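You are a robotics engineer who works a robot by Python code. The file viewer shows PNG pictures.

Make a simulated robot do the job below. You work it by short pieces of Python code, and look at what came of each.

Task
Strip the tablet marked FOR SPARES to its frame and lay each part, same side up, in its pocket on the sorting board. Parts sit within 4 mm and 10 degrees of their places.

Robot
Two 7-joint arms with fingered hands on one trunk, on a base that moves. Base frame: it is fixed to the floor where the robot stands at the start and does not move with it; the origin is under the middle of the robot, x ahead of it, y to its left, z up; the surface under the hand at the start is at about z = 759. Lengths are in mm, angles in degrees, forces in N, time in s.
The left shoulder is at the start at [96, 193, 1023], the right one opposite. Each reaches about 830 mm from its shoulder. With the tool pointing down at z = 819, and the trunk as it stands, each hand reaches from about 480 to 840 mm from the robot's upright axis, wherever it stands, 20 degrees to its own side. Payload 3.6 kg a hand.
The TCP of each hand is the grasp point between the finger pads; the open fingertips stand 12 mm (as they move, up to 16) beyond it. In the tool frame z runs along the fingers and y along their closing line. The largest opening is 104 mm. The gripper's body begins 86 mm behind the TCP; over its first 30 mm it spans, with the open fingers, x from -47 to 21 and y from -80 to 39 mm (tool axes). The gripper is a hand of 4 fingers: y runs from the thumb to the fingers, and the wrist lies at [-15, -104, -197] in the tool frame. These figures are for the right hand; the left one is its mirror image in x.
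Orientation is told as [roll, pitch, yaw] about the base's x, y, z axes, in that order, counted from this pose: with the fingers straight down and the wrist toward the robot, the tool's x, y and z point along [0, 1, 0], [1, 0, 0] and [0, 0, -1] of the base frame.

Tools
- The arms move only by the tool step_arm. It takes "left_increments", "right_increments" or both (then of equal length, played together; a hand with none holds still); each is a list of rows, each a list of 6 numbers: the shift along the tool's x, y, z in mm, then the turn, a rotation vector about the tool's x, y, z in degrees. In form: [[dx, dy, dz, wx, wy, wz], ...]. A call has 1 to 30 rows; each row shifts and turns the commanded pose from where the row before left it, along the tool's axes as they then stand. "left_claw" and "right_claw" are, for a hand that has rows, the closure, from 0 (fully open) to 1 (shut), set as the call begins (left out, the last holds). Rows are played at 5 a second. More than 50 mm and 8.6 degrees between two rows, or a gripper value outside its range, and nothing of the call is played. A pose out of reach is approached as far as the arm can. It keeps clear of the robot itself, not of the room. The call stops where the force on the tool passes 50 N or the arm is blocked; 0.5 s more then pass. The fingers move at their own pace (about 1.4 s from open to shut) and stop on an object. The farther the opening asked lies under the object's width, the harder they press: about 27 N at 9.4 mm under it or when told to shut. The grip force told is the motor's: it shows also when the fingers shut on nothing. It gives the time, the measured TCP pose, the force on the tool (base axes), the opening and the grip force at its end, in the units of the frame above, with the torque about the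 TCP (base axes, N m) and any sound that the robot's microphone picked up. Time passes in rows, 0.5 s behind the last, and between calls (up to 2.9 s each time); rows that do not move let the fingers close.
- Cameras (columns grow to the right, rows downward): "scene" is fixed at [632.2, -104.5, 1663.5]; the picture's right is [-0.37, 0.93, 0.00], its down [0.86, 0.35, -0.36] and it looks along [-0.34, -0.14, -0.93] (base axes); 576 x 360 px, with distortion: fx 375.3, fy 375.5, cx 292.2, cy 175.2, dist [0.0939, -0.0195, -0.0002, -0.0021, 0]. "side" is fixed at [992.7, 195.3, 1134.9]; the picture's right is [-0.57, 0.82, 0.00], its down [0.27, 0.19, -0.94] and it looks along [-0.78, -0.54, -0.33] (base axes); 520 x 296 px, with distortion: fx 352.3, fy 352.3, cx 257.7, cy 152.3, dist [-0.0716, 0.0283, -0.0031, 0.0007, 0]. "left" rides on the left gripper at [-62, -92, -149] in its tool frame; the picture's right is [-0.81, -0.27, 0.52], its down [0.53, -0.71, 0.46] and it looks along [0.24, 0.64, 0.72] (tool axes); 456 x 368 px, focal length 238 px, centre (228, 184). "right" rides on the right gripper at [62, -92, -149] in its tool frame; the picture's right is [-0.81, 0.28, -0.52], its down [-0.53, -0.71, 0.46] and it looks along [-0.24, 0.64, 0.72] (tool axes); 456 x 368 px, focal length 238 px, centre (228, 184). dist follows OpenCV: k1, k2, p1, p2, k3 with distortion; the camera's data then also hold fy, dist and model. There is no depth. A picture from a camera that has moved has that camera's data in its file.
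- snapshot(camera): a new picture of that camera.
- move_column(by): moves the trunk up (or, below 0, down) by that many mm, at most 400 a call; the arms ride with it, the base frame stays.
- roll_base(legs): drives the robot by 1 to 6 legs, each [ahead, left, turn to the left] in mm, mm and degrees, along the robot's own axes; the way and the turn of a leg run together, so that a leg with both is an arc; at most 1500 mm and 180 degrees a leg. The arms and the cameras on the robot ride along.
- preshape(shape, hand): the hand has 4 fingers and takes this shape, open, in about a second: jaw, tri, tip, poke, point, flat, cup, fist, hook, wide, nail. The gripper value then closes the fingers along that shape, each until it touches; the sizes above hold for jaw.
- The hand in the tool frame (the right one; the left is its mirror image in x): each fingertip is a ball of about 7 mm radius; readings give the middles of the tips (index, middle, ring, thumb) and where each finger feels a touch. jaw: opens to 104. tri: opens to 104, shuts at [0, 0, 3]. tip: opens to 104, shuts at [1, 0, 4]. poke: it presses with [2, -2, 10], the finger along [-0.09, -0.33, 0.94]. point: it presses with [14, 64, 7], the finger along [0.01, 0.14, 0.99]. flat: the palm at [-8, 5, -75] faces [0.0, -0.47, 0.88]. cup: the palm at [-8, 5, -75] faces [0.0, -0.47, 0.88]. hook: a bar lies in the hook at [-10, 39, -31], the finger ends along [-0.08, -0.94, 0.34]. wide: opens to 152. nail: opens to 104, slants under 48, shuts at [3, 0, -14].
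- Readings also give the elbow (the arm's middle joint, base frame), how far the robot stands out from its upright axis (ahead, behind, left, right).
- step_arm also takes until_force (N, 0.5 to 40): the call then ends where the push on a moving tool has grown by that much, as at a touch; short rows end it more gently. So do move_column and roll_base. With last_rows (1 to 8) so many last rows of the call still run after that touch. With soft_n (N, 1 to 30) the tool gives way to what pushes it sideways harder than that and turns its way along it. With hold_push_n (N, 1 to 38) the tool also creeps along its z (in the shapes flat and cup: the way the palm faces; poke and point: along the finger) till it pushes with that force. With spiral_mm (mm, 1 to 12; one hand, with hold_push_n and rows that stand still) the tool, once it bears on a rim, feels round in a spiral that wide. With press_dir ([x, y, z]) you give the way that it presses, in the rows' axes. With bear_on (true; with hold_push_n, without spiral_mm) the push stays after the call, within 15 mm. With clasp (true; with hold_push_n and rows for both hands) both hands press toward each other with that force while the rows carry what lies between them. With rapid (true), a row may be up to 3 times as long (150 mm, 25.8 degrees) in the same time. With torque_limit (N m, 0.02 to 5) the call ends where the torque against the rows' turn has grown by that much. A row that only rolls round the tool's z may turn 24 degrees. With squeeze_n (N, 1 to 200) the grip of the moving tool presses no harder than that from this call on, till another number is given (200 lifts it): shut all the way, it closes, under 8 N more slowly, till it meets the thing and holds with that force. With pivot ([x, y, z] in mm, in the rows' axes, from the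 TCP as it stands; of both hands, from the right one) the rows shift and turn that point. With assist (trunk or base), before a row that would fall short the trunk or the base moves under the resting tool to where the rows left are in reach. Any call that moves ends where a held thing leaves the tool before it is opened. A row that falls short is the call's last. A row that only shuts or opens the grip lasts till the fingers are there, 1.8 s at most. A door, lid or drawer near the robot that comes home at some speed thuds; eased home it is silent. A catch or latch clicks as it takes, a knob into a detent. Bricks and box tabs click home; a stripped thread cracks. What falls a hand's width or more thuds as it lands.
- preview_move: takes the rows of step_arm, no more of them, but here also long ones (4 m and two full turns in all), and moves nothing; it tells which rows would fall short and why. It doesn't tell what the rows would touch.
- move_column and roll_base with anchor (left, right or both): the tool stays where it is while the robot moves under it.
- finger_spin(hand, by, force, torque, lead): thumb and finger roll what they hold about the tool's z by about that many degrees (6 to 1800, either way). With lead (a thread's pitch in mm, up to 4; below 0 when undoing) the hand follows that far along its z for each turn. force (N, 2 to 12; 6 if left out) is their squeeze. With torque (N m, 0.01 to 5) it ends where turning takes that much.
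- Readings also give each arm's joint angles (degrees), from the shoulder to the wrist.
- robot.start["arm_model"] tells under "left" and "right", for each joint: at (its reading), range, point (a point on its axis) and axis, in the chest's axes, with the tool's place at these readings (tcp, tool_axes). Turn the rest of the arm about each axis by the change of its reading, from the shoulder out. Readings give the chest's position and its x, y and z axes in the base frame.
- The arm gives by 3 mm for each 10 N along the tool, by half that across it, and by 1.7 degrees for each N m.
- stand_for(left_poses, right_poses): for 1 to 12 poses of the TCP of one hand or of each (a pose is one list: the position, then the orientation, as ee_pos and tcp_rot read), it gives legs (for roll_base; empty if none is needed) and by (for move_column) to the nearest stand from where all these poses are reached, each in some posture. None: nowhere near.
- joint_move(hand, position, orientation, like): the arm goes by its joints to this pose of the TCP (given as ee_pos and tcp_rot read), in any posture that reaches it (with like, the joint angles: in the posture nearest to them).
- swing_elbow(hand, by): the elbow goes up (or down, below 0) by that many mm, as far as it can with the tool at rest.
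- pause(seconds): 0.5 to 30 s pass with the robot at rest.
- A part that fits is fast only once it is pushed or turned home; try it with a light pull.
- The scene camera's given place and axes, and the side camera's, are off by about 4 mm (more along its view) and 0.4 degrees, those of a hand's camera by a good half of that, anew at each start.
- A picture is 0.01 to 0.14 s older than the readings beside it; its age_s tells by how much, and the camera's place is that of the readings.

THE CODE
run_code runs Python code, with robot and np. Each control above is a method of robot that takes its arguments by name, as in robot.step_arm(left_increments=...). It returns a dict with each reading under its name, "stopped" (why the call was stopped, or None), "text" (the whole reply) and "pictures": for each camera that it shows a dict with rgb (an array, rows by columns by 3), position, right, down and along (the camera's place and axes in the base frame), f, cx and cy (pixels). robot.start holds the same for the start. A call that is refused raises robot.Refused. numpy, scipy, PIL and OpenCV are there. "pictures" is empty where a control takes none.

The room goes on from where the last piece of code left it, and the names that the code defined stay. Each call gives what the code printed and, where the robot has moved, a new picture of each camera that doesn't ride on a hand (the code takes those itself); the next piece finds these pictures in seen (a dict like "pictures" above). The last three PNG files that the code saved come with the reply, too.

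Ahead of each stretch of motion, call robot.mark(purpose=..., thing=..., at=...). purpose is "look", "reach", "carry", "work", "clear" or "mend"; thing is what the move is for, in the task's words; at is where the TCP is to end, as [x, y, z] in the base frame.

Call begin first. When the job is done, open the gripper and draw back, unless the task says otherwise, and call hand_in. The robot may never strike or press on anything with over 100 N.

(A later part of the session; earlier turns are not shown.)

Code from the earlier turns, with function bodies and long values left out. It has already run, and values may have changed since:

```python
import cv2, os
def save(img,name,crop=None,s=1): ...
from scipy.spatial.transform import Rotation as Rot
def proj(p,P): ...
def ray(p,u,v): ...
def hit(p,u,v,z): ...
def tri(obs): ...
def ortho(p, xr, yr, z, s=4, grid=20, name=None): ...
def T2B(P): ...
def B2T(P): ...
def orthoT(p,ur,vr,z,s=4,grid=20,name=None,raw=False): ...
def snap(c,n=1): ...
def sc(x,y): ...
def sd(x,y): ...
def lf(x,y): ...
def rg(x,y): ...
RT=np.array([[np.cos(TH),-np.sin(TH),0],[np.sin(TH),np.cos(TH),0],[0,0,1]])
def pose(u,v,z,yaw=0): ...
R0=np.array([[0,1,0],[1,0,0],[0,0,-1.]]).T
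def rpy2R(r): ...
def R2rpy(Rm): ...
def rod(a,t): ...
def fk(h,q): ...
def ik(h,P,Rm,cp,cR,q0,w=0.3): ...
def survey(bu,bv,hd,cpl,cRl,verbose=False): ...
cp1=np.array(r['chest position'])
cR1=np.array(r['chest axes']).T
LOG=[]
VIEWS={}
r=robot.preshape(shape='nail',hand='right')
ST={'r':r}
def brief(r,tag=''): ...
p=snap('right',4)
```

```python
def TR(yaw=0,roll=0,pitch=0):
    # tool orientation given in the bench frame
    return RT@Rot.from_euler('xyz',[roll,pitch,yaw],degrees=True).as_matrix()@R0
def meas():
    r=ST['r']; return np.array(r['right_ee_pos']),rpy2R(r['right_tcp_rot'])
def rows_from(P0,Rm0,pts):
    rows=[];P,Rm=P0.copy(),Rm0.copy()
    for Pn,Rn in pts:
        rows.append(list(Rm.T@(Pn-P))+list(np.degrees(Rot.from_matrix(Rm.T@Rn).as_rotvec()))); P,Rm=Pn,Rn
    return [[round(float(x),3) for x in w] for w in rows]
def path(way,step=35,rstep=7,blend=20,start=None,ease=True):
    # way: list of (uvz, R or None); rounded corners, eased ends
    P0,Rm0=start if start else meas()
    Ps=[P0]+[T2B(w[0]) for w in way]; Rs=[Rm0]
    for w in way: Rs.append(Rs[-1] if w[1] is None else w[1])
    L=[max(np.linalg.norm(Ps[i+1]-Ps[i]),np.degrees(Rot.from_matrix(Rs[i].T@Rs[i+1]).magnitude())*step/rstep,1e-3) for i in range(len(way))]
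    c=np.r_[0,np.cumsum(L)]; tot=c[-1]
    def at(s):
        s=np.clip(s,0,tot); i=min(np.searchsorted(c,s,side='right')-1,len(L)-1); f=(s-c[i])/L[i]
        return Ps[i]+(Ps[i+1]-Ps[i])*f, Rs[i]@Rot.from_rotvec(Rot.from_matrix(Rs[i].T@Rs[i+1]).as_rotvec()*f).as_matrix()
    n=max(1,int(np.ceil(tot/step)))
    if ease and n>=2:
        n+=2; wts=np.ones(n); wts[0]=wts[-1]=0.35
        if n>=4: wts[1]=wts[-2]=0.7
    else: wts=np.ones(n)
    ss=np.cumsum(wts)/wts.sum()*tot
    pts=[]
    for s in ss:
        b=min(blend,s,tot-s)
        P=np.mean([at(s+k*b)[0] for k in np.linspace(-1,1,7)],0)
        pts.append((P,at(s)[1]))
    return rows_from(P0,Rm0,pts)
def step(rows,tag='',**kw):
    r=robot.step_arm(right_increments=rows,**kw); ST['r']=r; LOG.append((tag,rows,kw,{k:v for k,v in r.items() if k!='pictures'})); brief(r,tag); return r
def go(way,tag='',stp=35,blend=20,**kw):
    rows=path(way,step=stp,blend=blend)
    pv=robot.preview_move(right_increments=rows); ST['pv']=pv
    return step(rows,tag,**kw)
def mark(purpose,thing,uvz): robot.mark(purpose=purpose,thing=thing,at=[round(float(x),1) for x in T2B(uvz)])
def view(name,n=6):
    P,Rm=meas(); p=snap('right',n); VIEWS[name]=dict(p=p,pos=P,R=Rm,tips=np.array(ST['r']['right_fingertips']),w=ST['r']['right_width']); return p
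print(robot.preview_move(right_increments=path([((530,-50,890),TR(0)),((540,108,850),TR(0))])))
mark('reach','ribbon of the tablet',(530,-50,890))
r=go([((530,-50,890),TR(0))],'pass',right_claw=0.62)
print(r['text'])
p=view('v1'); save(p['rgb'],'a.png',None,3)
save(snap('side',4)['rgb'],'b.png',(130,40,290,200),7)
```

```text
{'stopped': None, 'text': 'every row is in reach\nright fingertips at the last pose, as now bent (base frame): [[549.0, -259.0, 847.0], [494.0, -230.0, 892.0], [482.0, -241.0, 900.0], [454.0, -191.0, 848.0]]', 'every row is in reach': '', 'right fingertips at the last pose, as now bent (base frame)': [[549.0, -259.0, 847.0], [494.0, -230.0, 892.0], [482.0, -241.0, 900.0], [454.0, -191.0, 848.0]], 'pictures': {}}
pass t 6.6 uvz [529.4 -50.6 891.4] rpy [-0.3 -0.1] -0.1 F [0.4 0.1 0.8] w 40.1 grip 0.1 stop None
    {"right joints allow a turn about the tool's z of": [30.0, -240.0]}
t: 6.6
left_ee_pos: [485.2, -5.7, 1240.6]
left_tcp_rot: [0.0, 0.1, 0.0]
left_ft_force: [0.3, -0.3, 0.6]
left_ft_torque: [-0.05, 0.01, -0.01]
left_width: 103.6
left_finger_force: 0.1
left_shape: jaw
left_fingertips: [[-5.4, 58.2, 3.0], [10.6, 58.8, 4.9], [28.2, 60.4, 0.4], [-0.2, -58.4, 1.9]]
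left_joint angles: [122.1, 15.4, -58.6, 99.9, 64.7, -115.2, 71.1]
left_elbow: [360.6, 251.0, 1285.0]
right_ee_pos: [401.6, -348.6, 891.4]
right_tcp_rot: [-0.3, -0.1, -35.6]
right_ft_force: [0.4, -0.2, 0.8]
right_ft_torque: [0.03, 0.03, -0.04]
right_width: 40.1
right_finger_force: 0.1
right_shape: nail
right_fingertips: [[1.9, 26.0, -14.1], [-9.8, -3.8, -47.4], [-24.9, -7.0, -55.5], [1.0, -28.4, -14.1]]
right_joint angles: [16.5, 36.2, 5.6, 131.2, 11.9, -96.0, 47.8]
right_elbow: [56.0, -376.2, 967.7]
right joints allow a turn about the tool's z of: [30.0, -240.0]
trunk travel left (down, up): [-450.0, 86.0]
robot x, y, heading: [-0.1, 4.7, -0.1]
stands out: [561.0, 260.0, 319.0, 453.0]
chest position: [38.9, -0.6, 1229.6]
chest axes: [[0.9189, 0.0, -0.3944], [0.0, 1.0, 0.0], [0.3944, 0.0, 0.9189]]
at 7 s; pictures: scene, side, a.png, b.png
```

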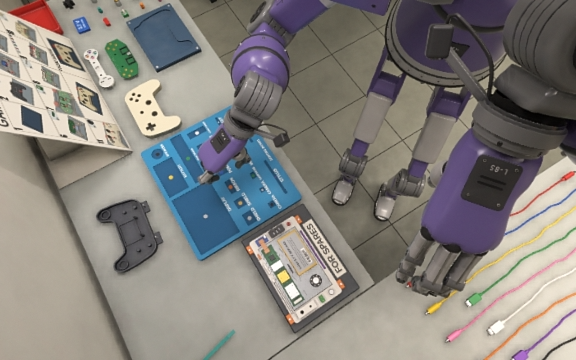

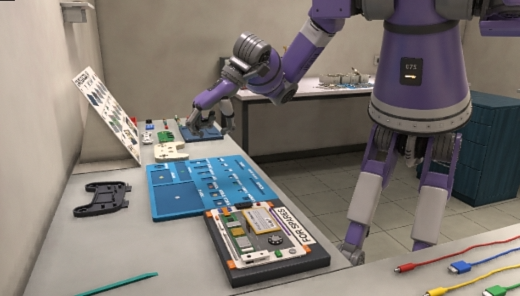

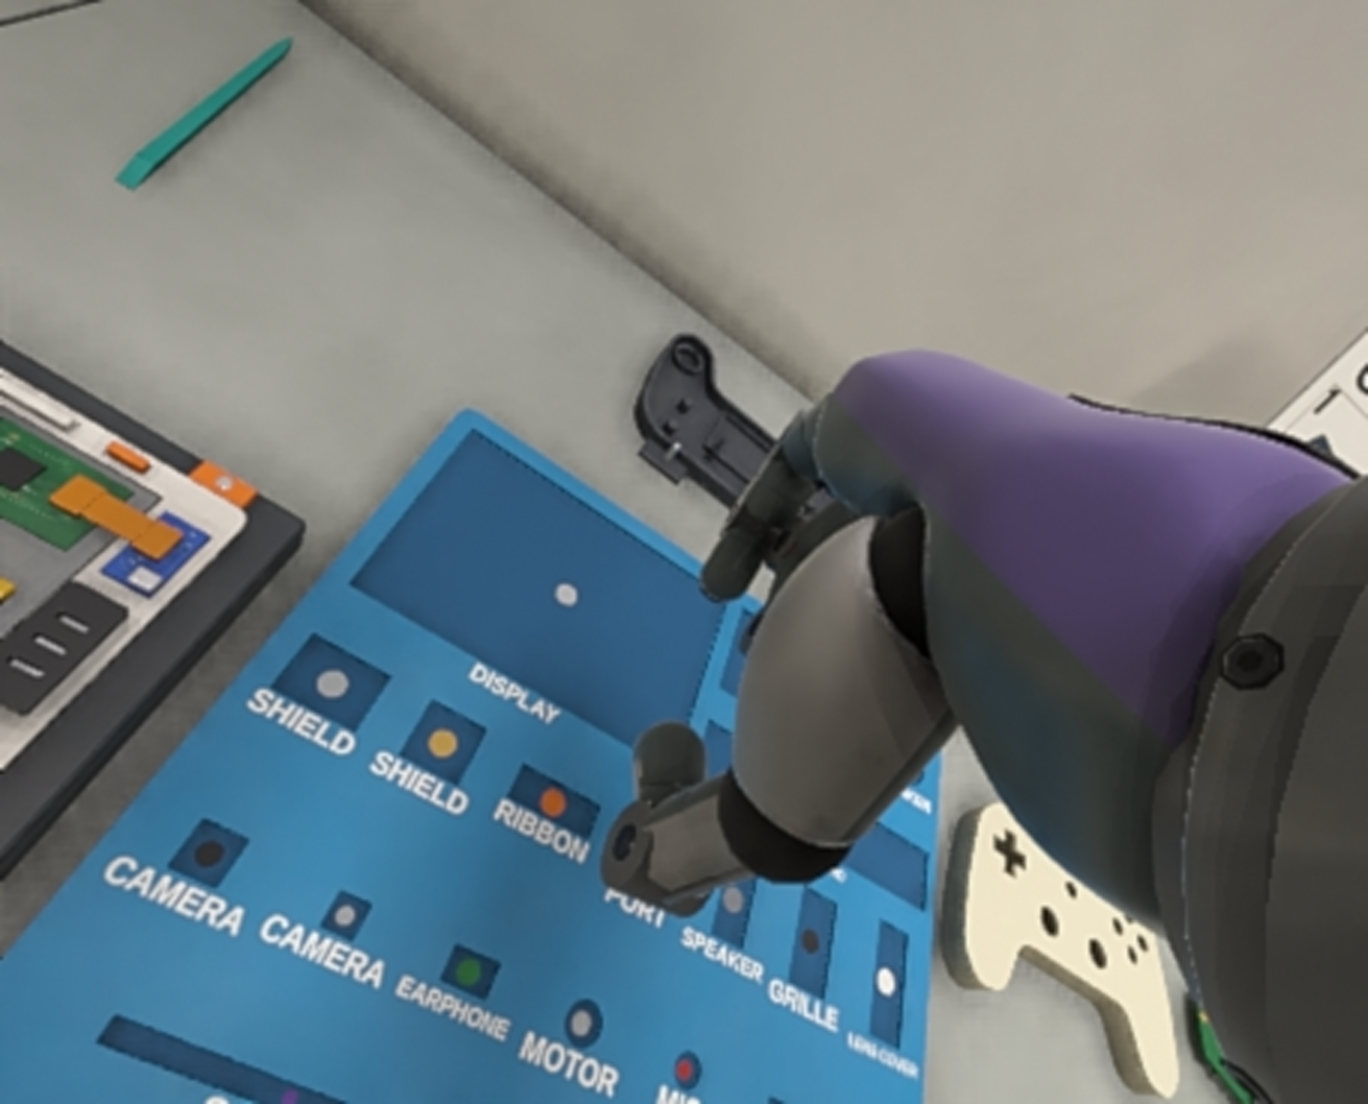

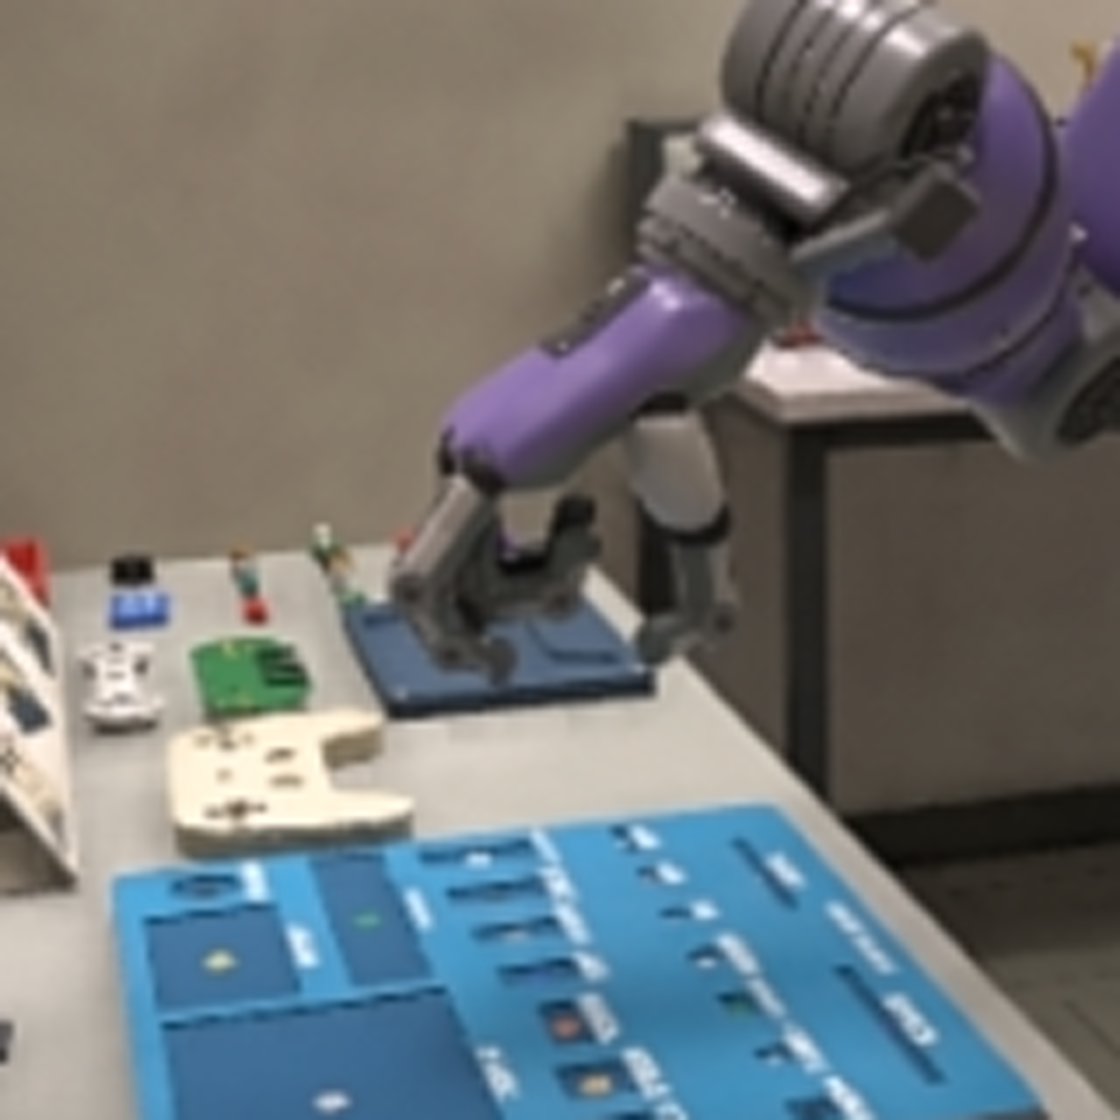

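```python
SC1=snap('scene',4); SD1=snap('side',4)
mark('reach','round speaker',(497,150,862))
r=go([((497,150,862),TR(0))],'pass')
p=view('v2'); save(p['rgb'],'a.png',None,3)
orthoT(p,(420,600),(50,310),782,5.5,20,'b.png')
```

```text
pass t 8.6 uvz [497.1 150.9 863.3] rpy [0.2 0. ] 0.0 F [-0.3  0.2  0.5] w 40.4 grip 0.2 stop None
    {"right joints allow a turn about the tool's z of": [60.0, -250.0]}
at 9 s; pictures: scene, side, a.png, b.png
```

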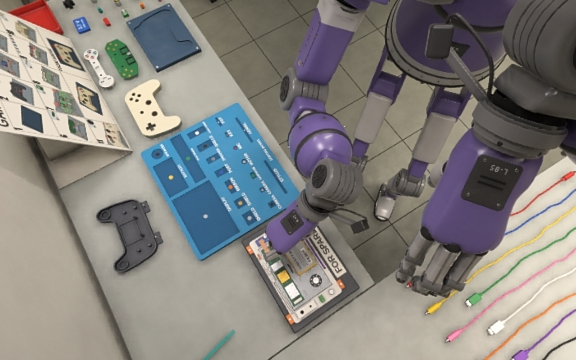

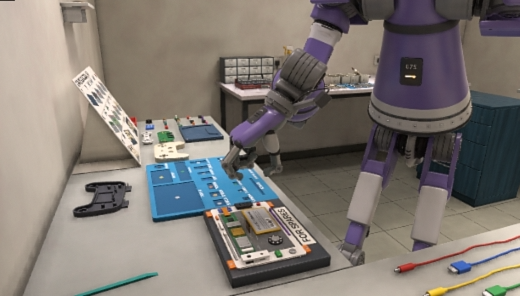

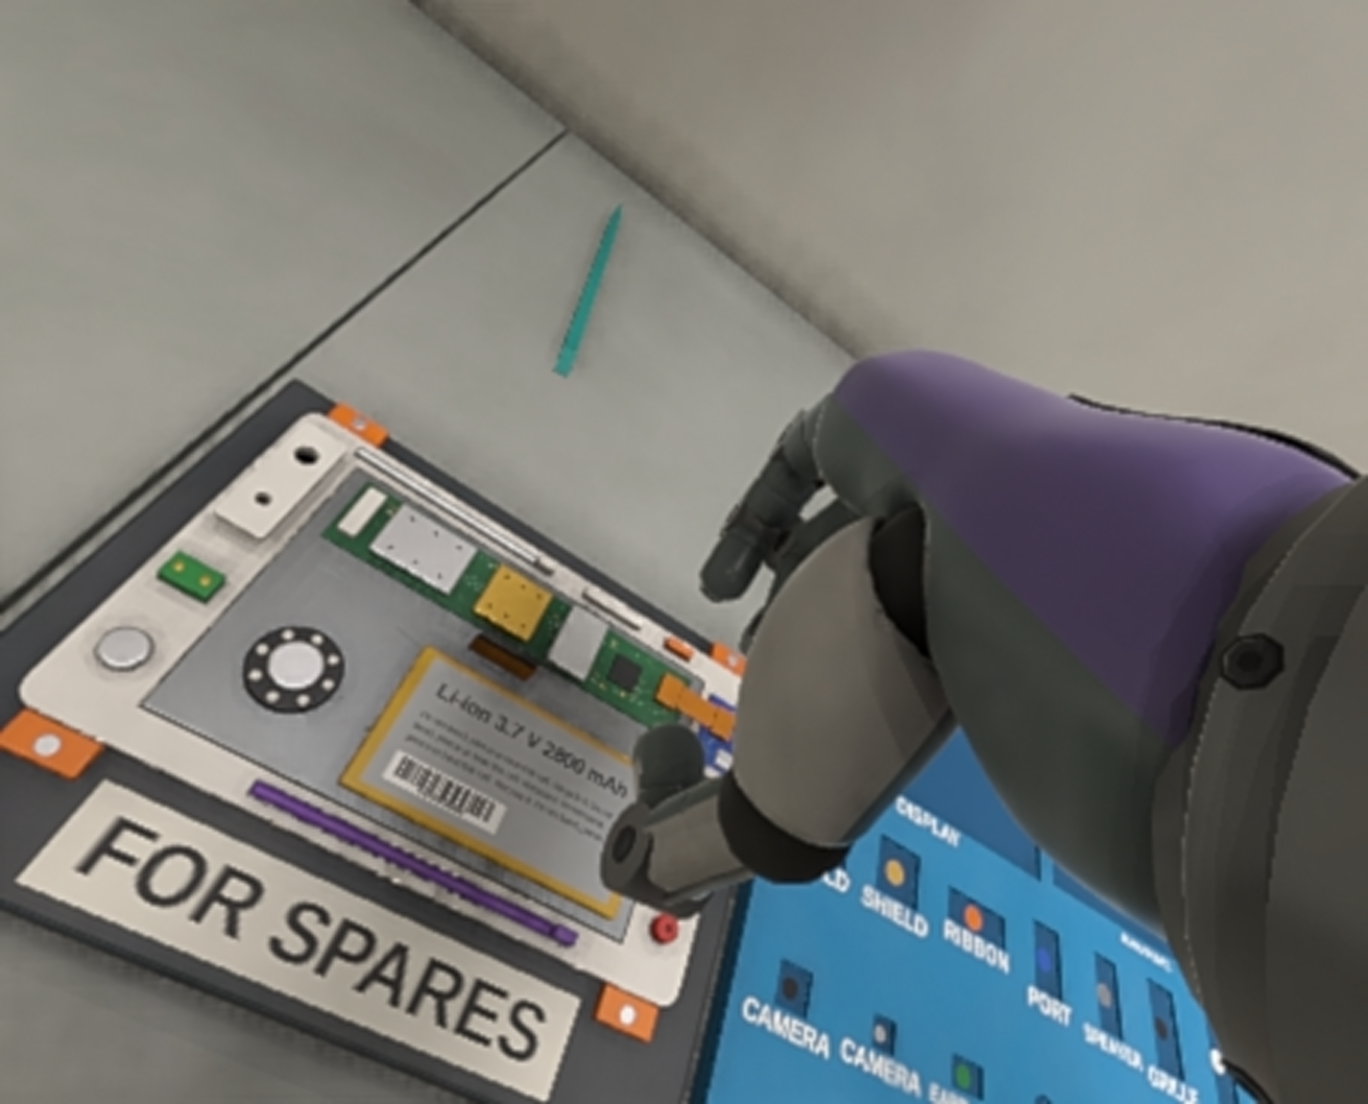

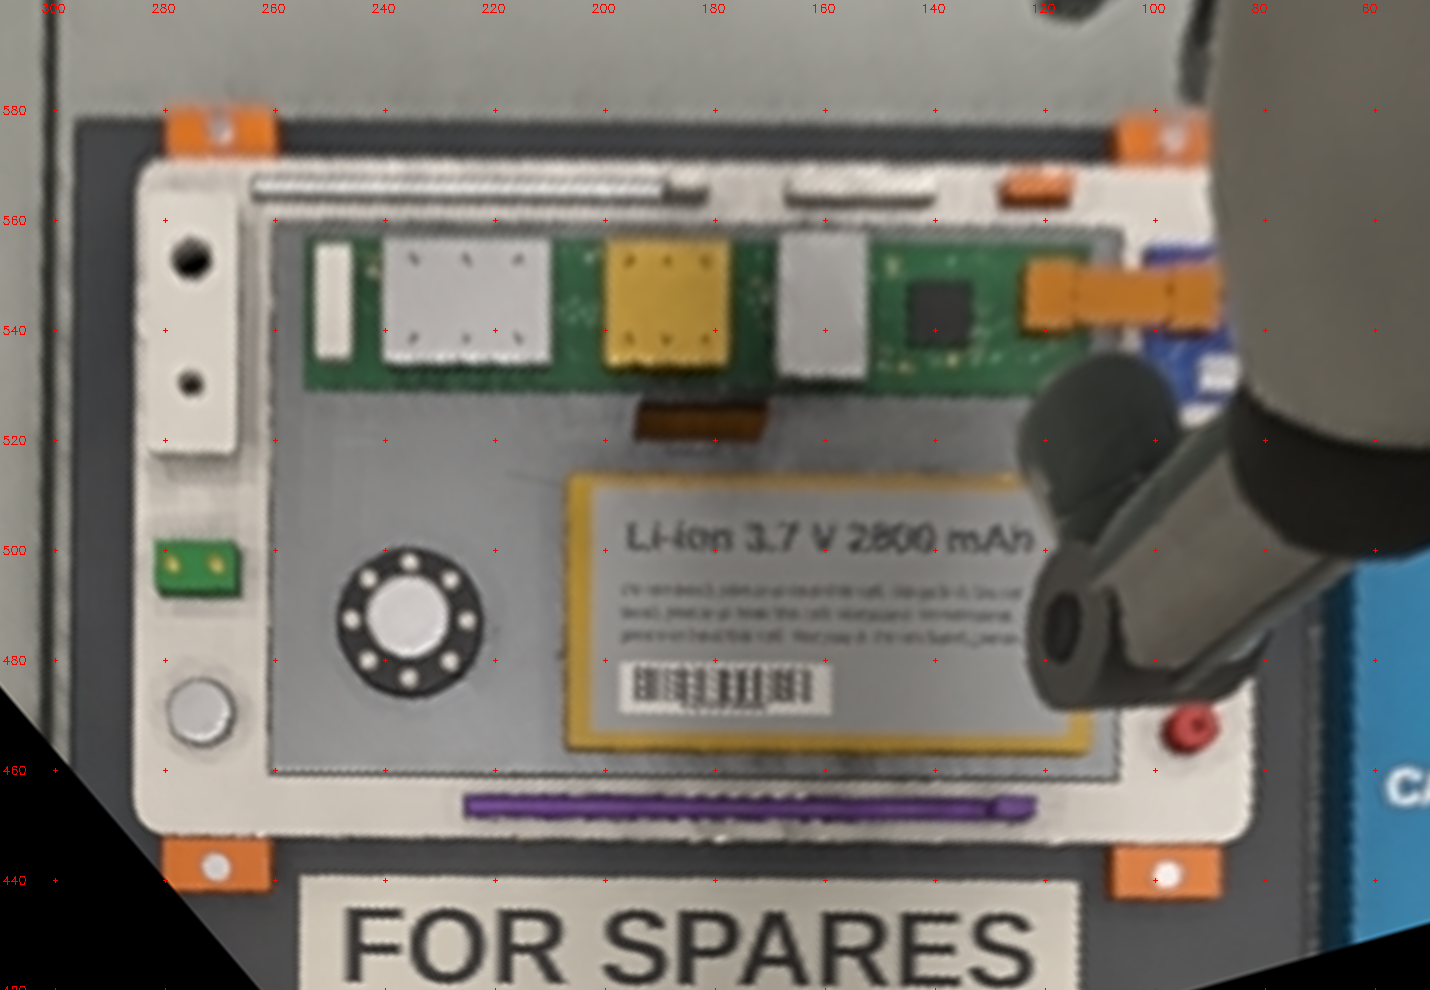

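```python
SC2=snap('scene',4); SD2=snap('side',4)
mark('reach','round speaker',(486,233,808))
r=go([((487,225,835),TR(0)),((486,233,808),TR(0))],'hover',stp=30)
p=view('v3'); save(p['rgb'],'a.png',None,3)
orthoT(p,(420,600),(50,310),782,5.5,20,'b.png')
save(snap('side',4)['rgb'],'c.png',(190,140,340,296),8)
```

```text
hover t 10.2 uvz [485.  231.1 806.2] rpy [0.1 0.1] 0.0 F [-0.7  0.6 -0.1] w 40.4 grip 0.1 stop None
    {"right joints allow a turn about the tool's z of": [90.0, -170.0]}
at 10 s; pictures: scene, side, a.png, b.png, c.png
```

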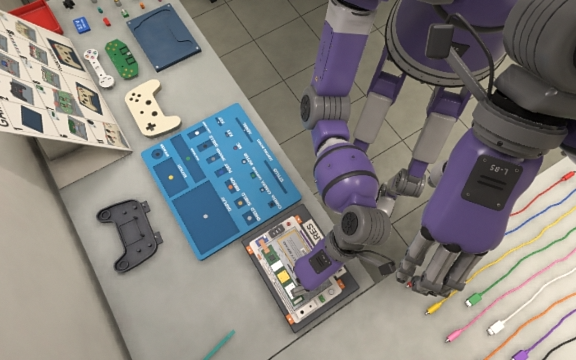

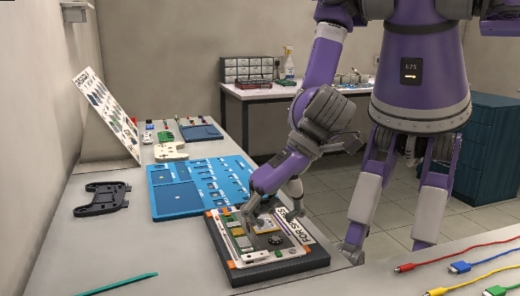

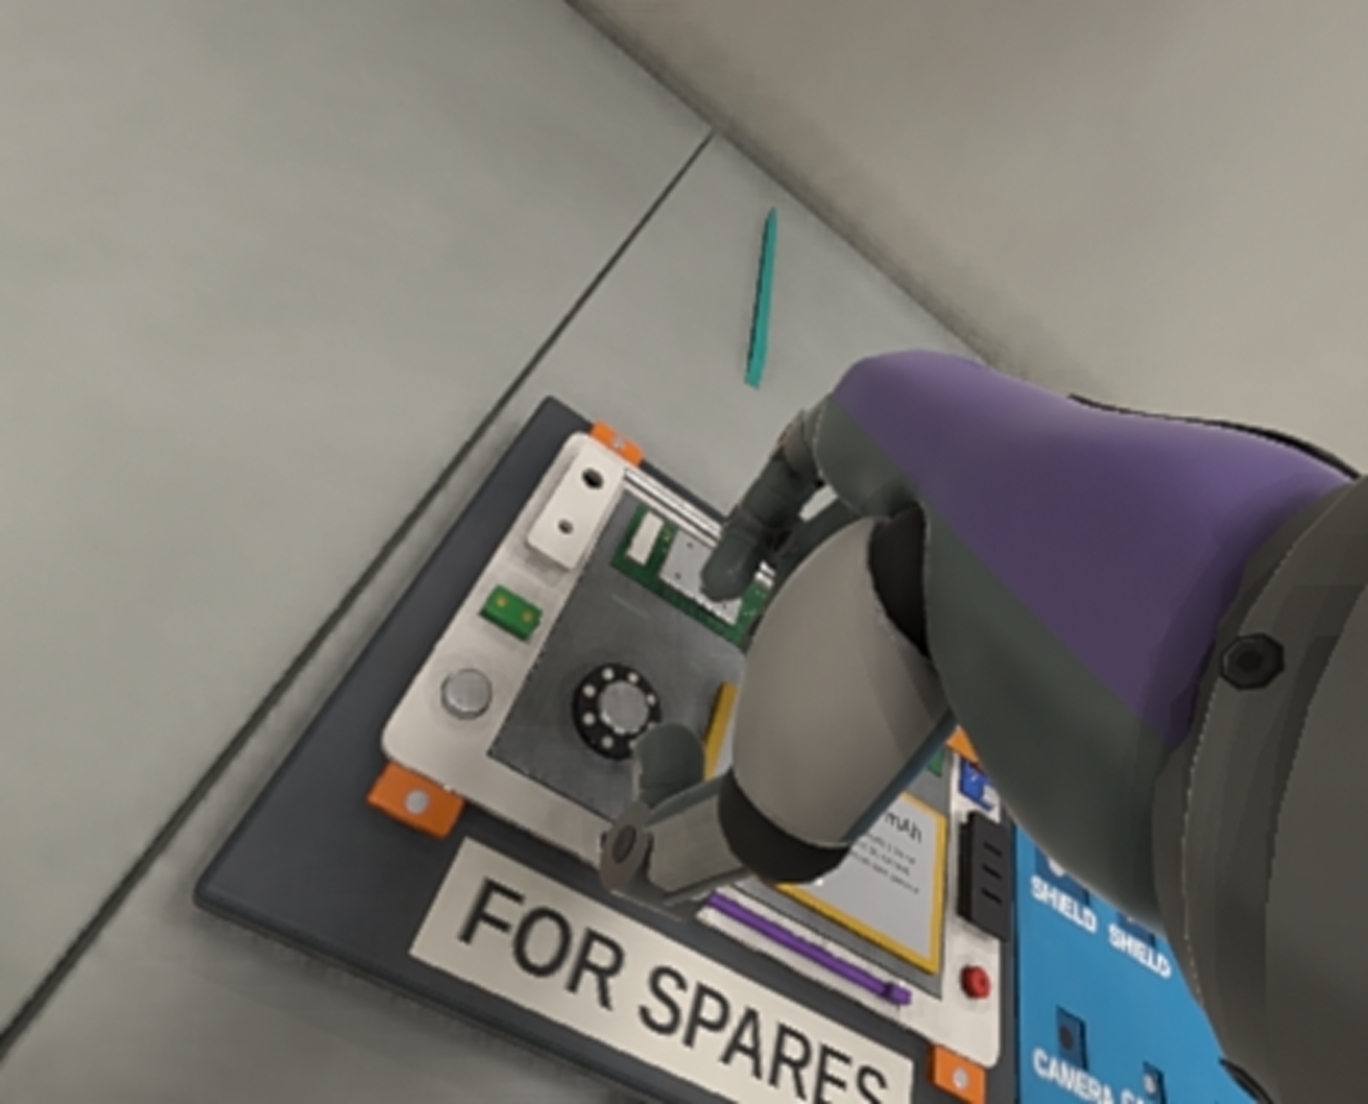

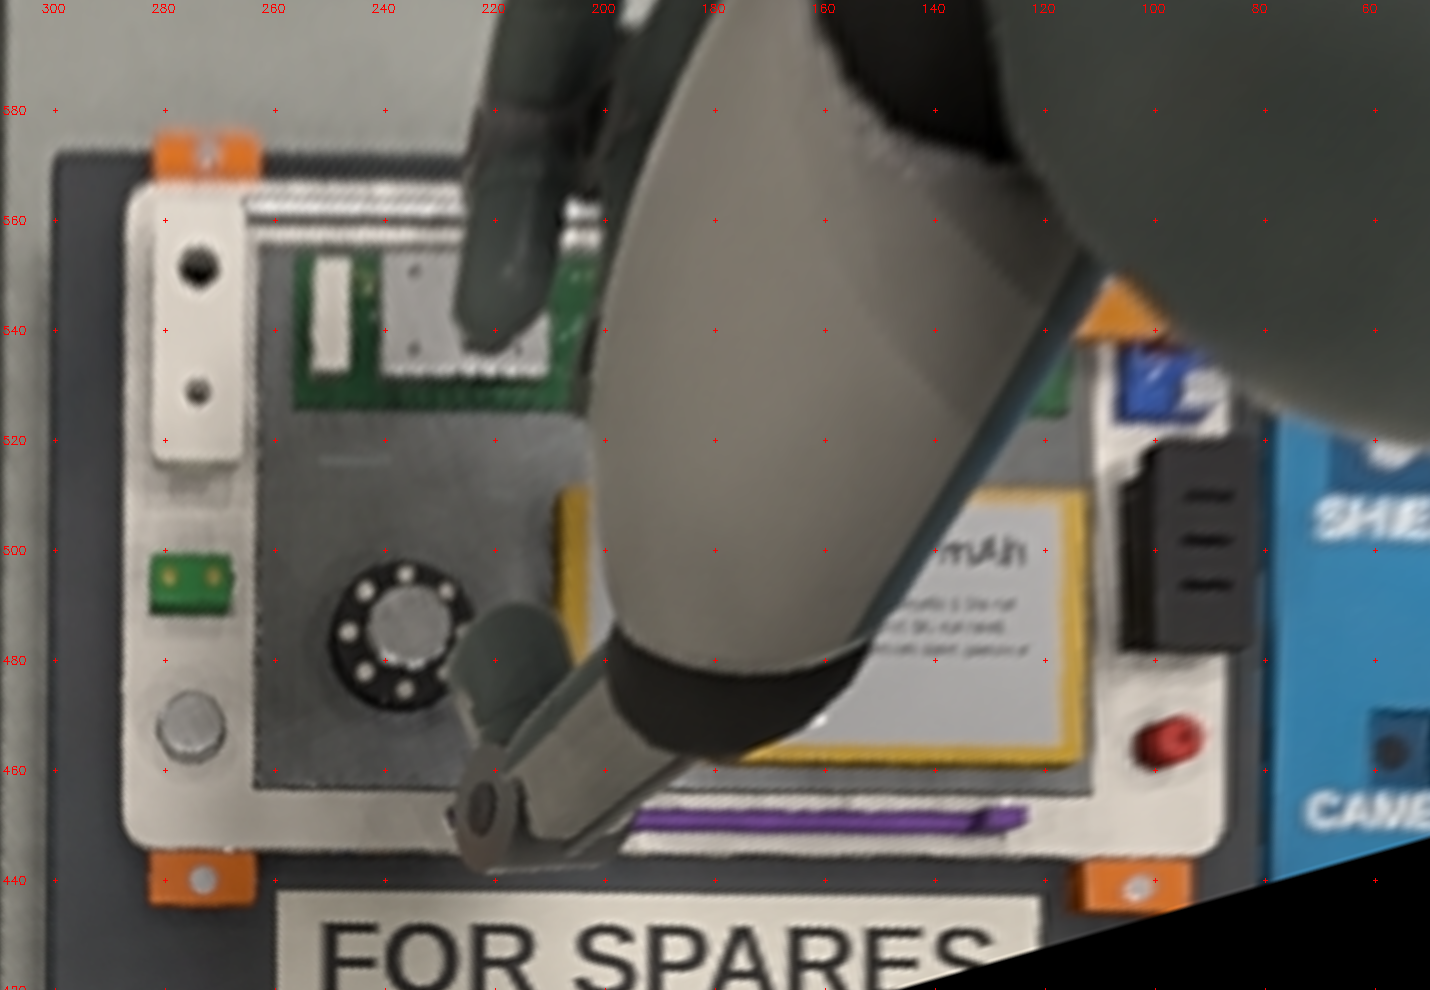

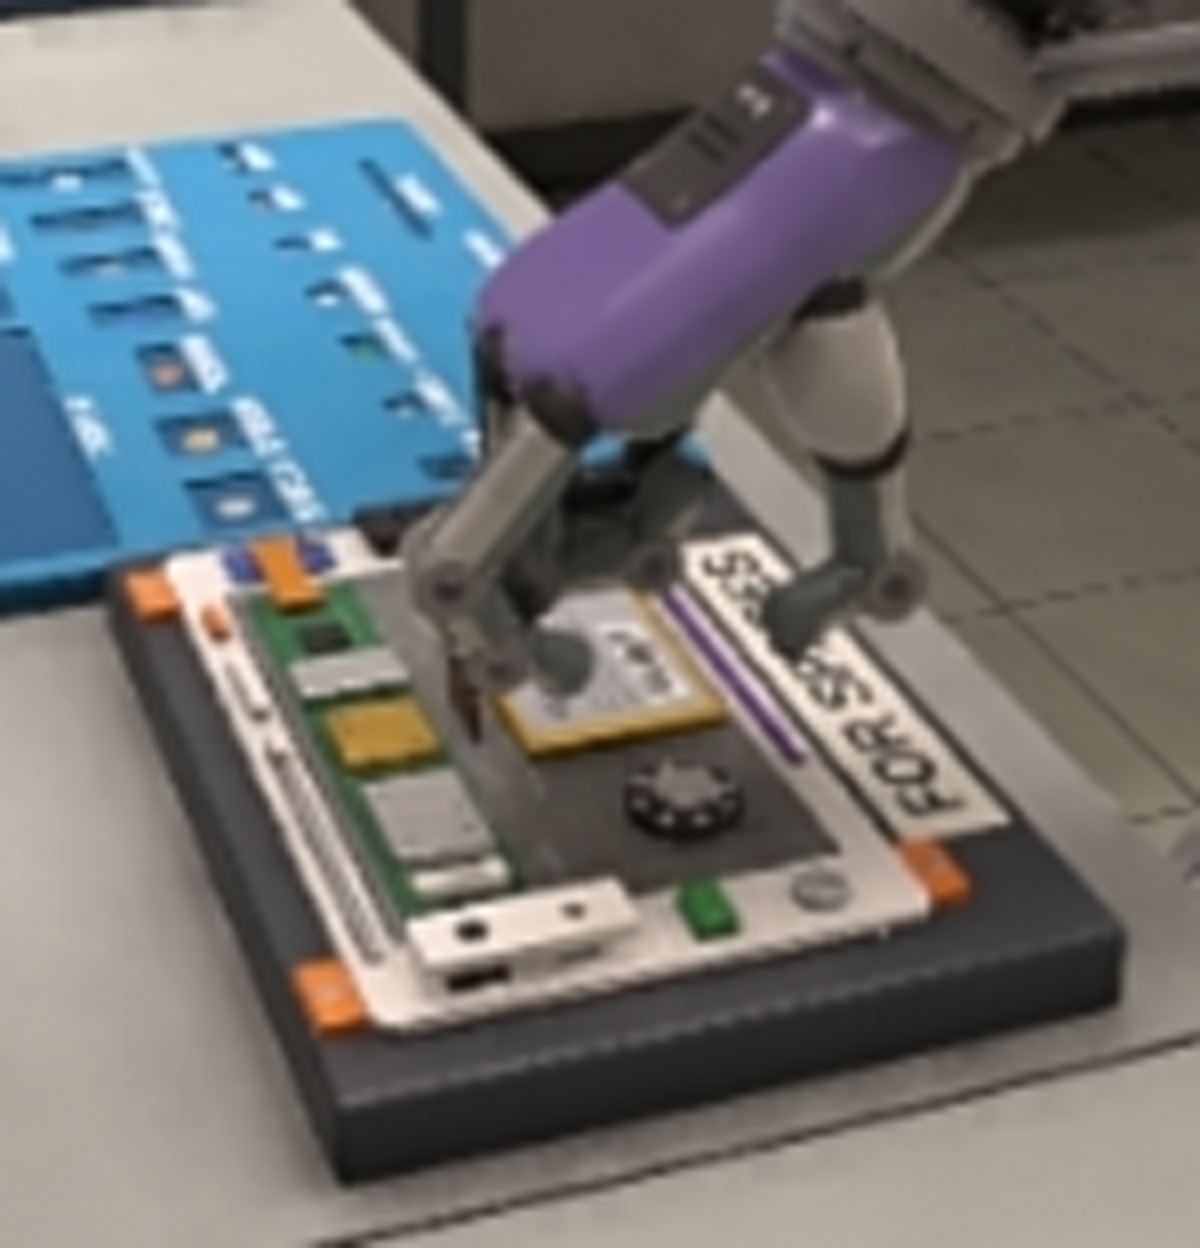

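```python
from scipy.sparse import lil_matrix
HM=np.zeros((368,456),np.uint8)
cv2.fillPoly(HM,[(np.array([[1368,470],[1070,385],[900,335],[840,360],[770,420],[680,540],[690,610],[730,630],[715,710],[625,715],[590,830],[595,900],[690,930],[860,890],[960,760],[1060,880],[1150,940],[1230,1104],[1368,1104]])/3).astype(np.int32)],1)
HM0=np.zeros((368,456),np.uint8)
cv2.fillPoly(HM0,[(np.array([[1368,470],[1070,385],[900,335],[840,360],[770,420],[680,500],[700,610],[690,720],[540,930],[560,990],[620,980],[860,790],[960,760],[1060,880],[1150,940],[1230,1104],[1368,1104]])/3).astype(np.int32)],1)
VIEWS['start']['mask']=HM0
FIX={'scene':dict(p=SC1,mask=None),'side':dict(p=SD1,mask=None)}
MOUNT=np.zeros(6)
def camof(V,mount=None,d=None):
    # camera with mount error (tool frame) and pose error of this view (base frame, about the TCP)
    mount=MOUNT if mount is None else mount
    d=V.get('d',np.zeros(6)) if d is None else d
    p=dict(V['p']); C=np.stack([p['right'],p['down'],p['along']],1)
    U,_,Wt=np.linalg.svd(C); C=U@Wt; pos=p['position'].copy()
    if 'R' in V:
        Rm=V['R']; pos=pos+Rm@mount[:3]; C=Rot.from_rotvec(Rm@np.radians(mount[3:])).as_matrix()@C; o=V['pos']
    else: o=pos
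    dR=Rot.from_rotvec(np.radians(d[3:])).as_matrix(); pos=o+dR@(pos-o)+d[:3]; C=dR@C
    p['position']=pos; p['right'],p['down'],p['along']=C.T
    return p
def gray(im): return cv2.cvtColor(im.astype(np.float32),cv2.COLOR_RGB2GRAY)
def patch(p,X,h,s=3): return orthoT(p,(X[0]-h,X[0]+h),(X[1]-h,X[1]+h),X[2],s,raw=True).astype(np.float32)
def visible(V,p,X,h):
    g=np.array([[X[0]+a,X[1]+b,X[2]] for a in(-h,0,h) for b in(-h,0,h)]); Pb=T2B(g)
    if ((Pb-p['position'])@p['along']<30).any(): return False
    uv=proj(p,Pb); H,W=p['rgb'].shape[:2]
    if (uv<2).any() or (uv[:,0]>W-3).any() or (uv[:,1]>H-3).any(): return False
    m=V.get('mask',HM)
    return m is None or not m[uv[:,1].astype(int),uv[:,0].astype(int)].any()
def match(T,p,X,h,sr,s=3):
    I=patch(p,X,h+sr,s); c=cv2.matchTemplate(I,T,cv2.TM_CCOEFF_NORMED)
    i,j=np.unravel_index(c.argmax(),c.shape)
    if i in(0,c.shape[0]-1) or j in(0,c.shape[1]-1): return None,0
    di=0.5*(c[i-1,j]-c[i+1,j])/(c[i-1,j]-2*c[i,j]+c[i+1,j]); dj=0.5*(c[i,j-1]-c[i,j+1])/(c[i,j-1]-2*c[i,j]+c[i,j+1])
    return np.array([X[0]-((i+di)/s-sr),X[1]-((j+dj)/s-sr),X[2]]),c[i,j]
FEAT={}
def addfeat(name,ref,X,h=6,z=None):
    V=VIEWS[ref]; p=camof(V); uv=proj(p,T2B(X))
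    X0=B2T(hit(p,uv[0],uv[1],z)) if z else np.array(X,float)
    FEAT[name]=dict(ref=ref,uv=uv,X=X0,h=h,obs={})
orthoT(camof(VIEWS['v1']),(410,700),(-290,130),764,3.4,20,'a.png')
orthoT(camof(VIEWS['start']),(390,700),(-290,130),764,3.4,20,'b.png')
```

```text
at 10 s; pictures: a.png, b.png
```

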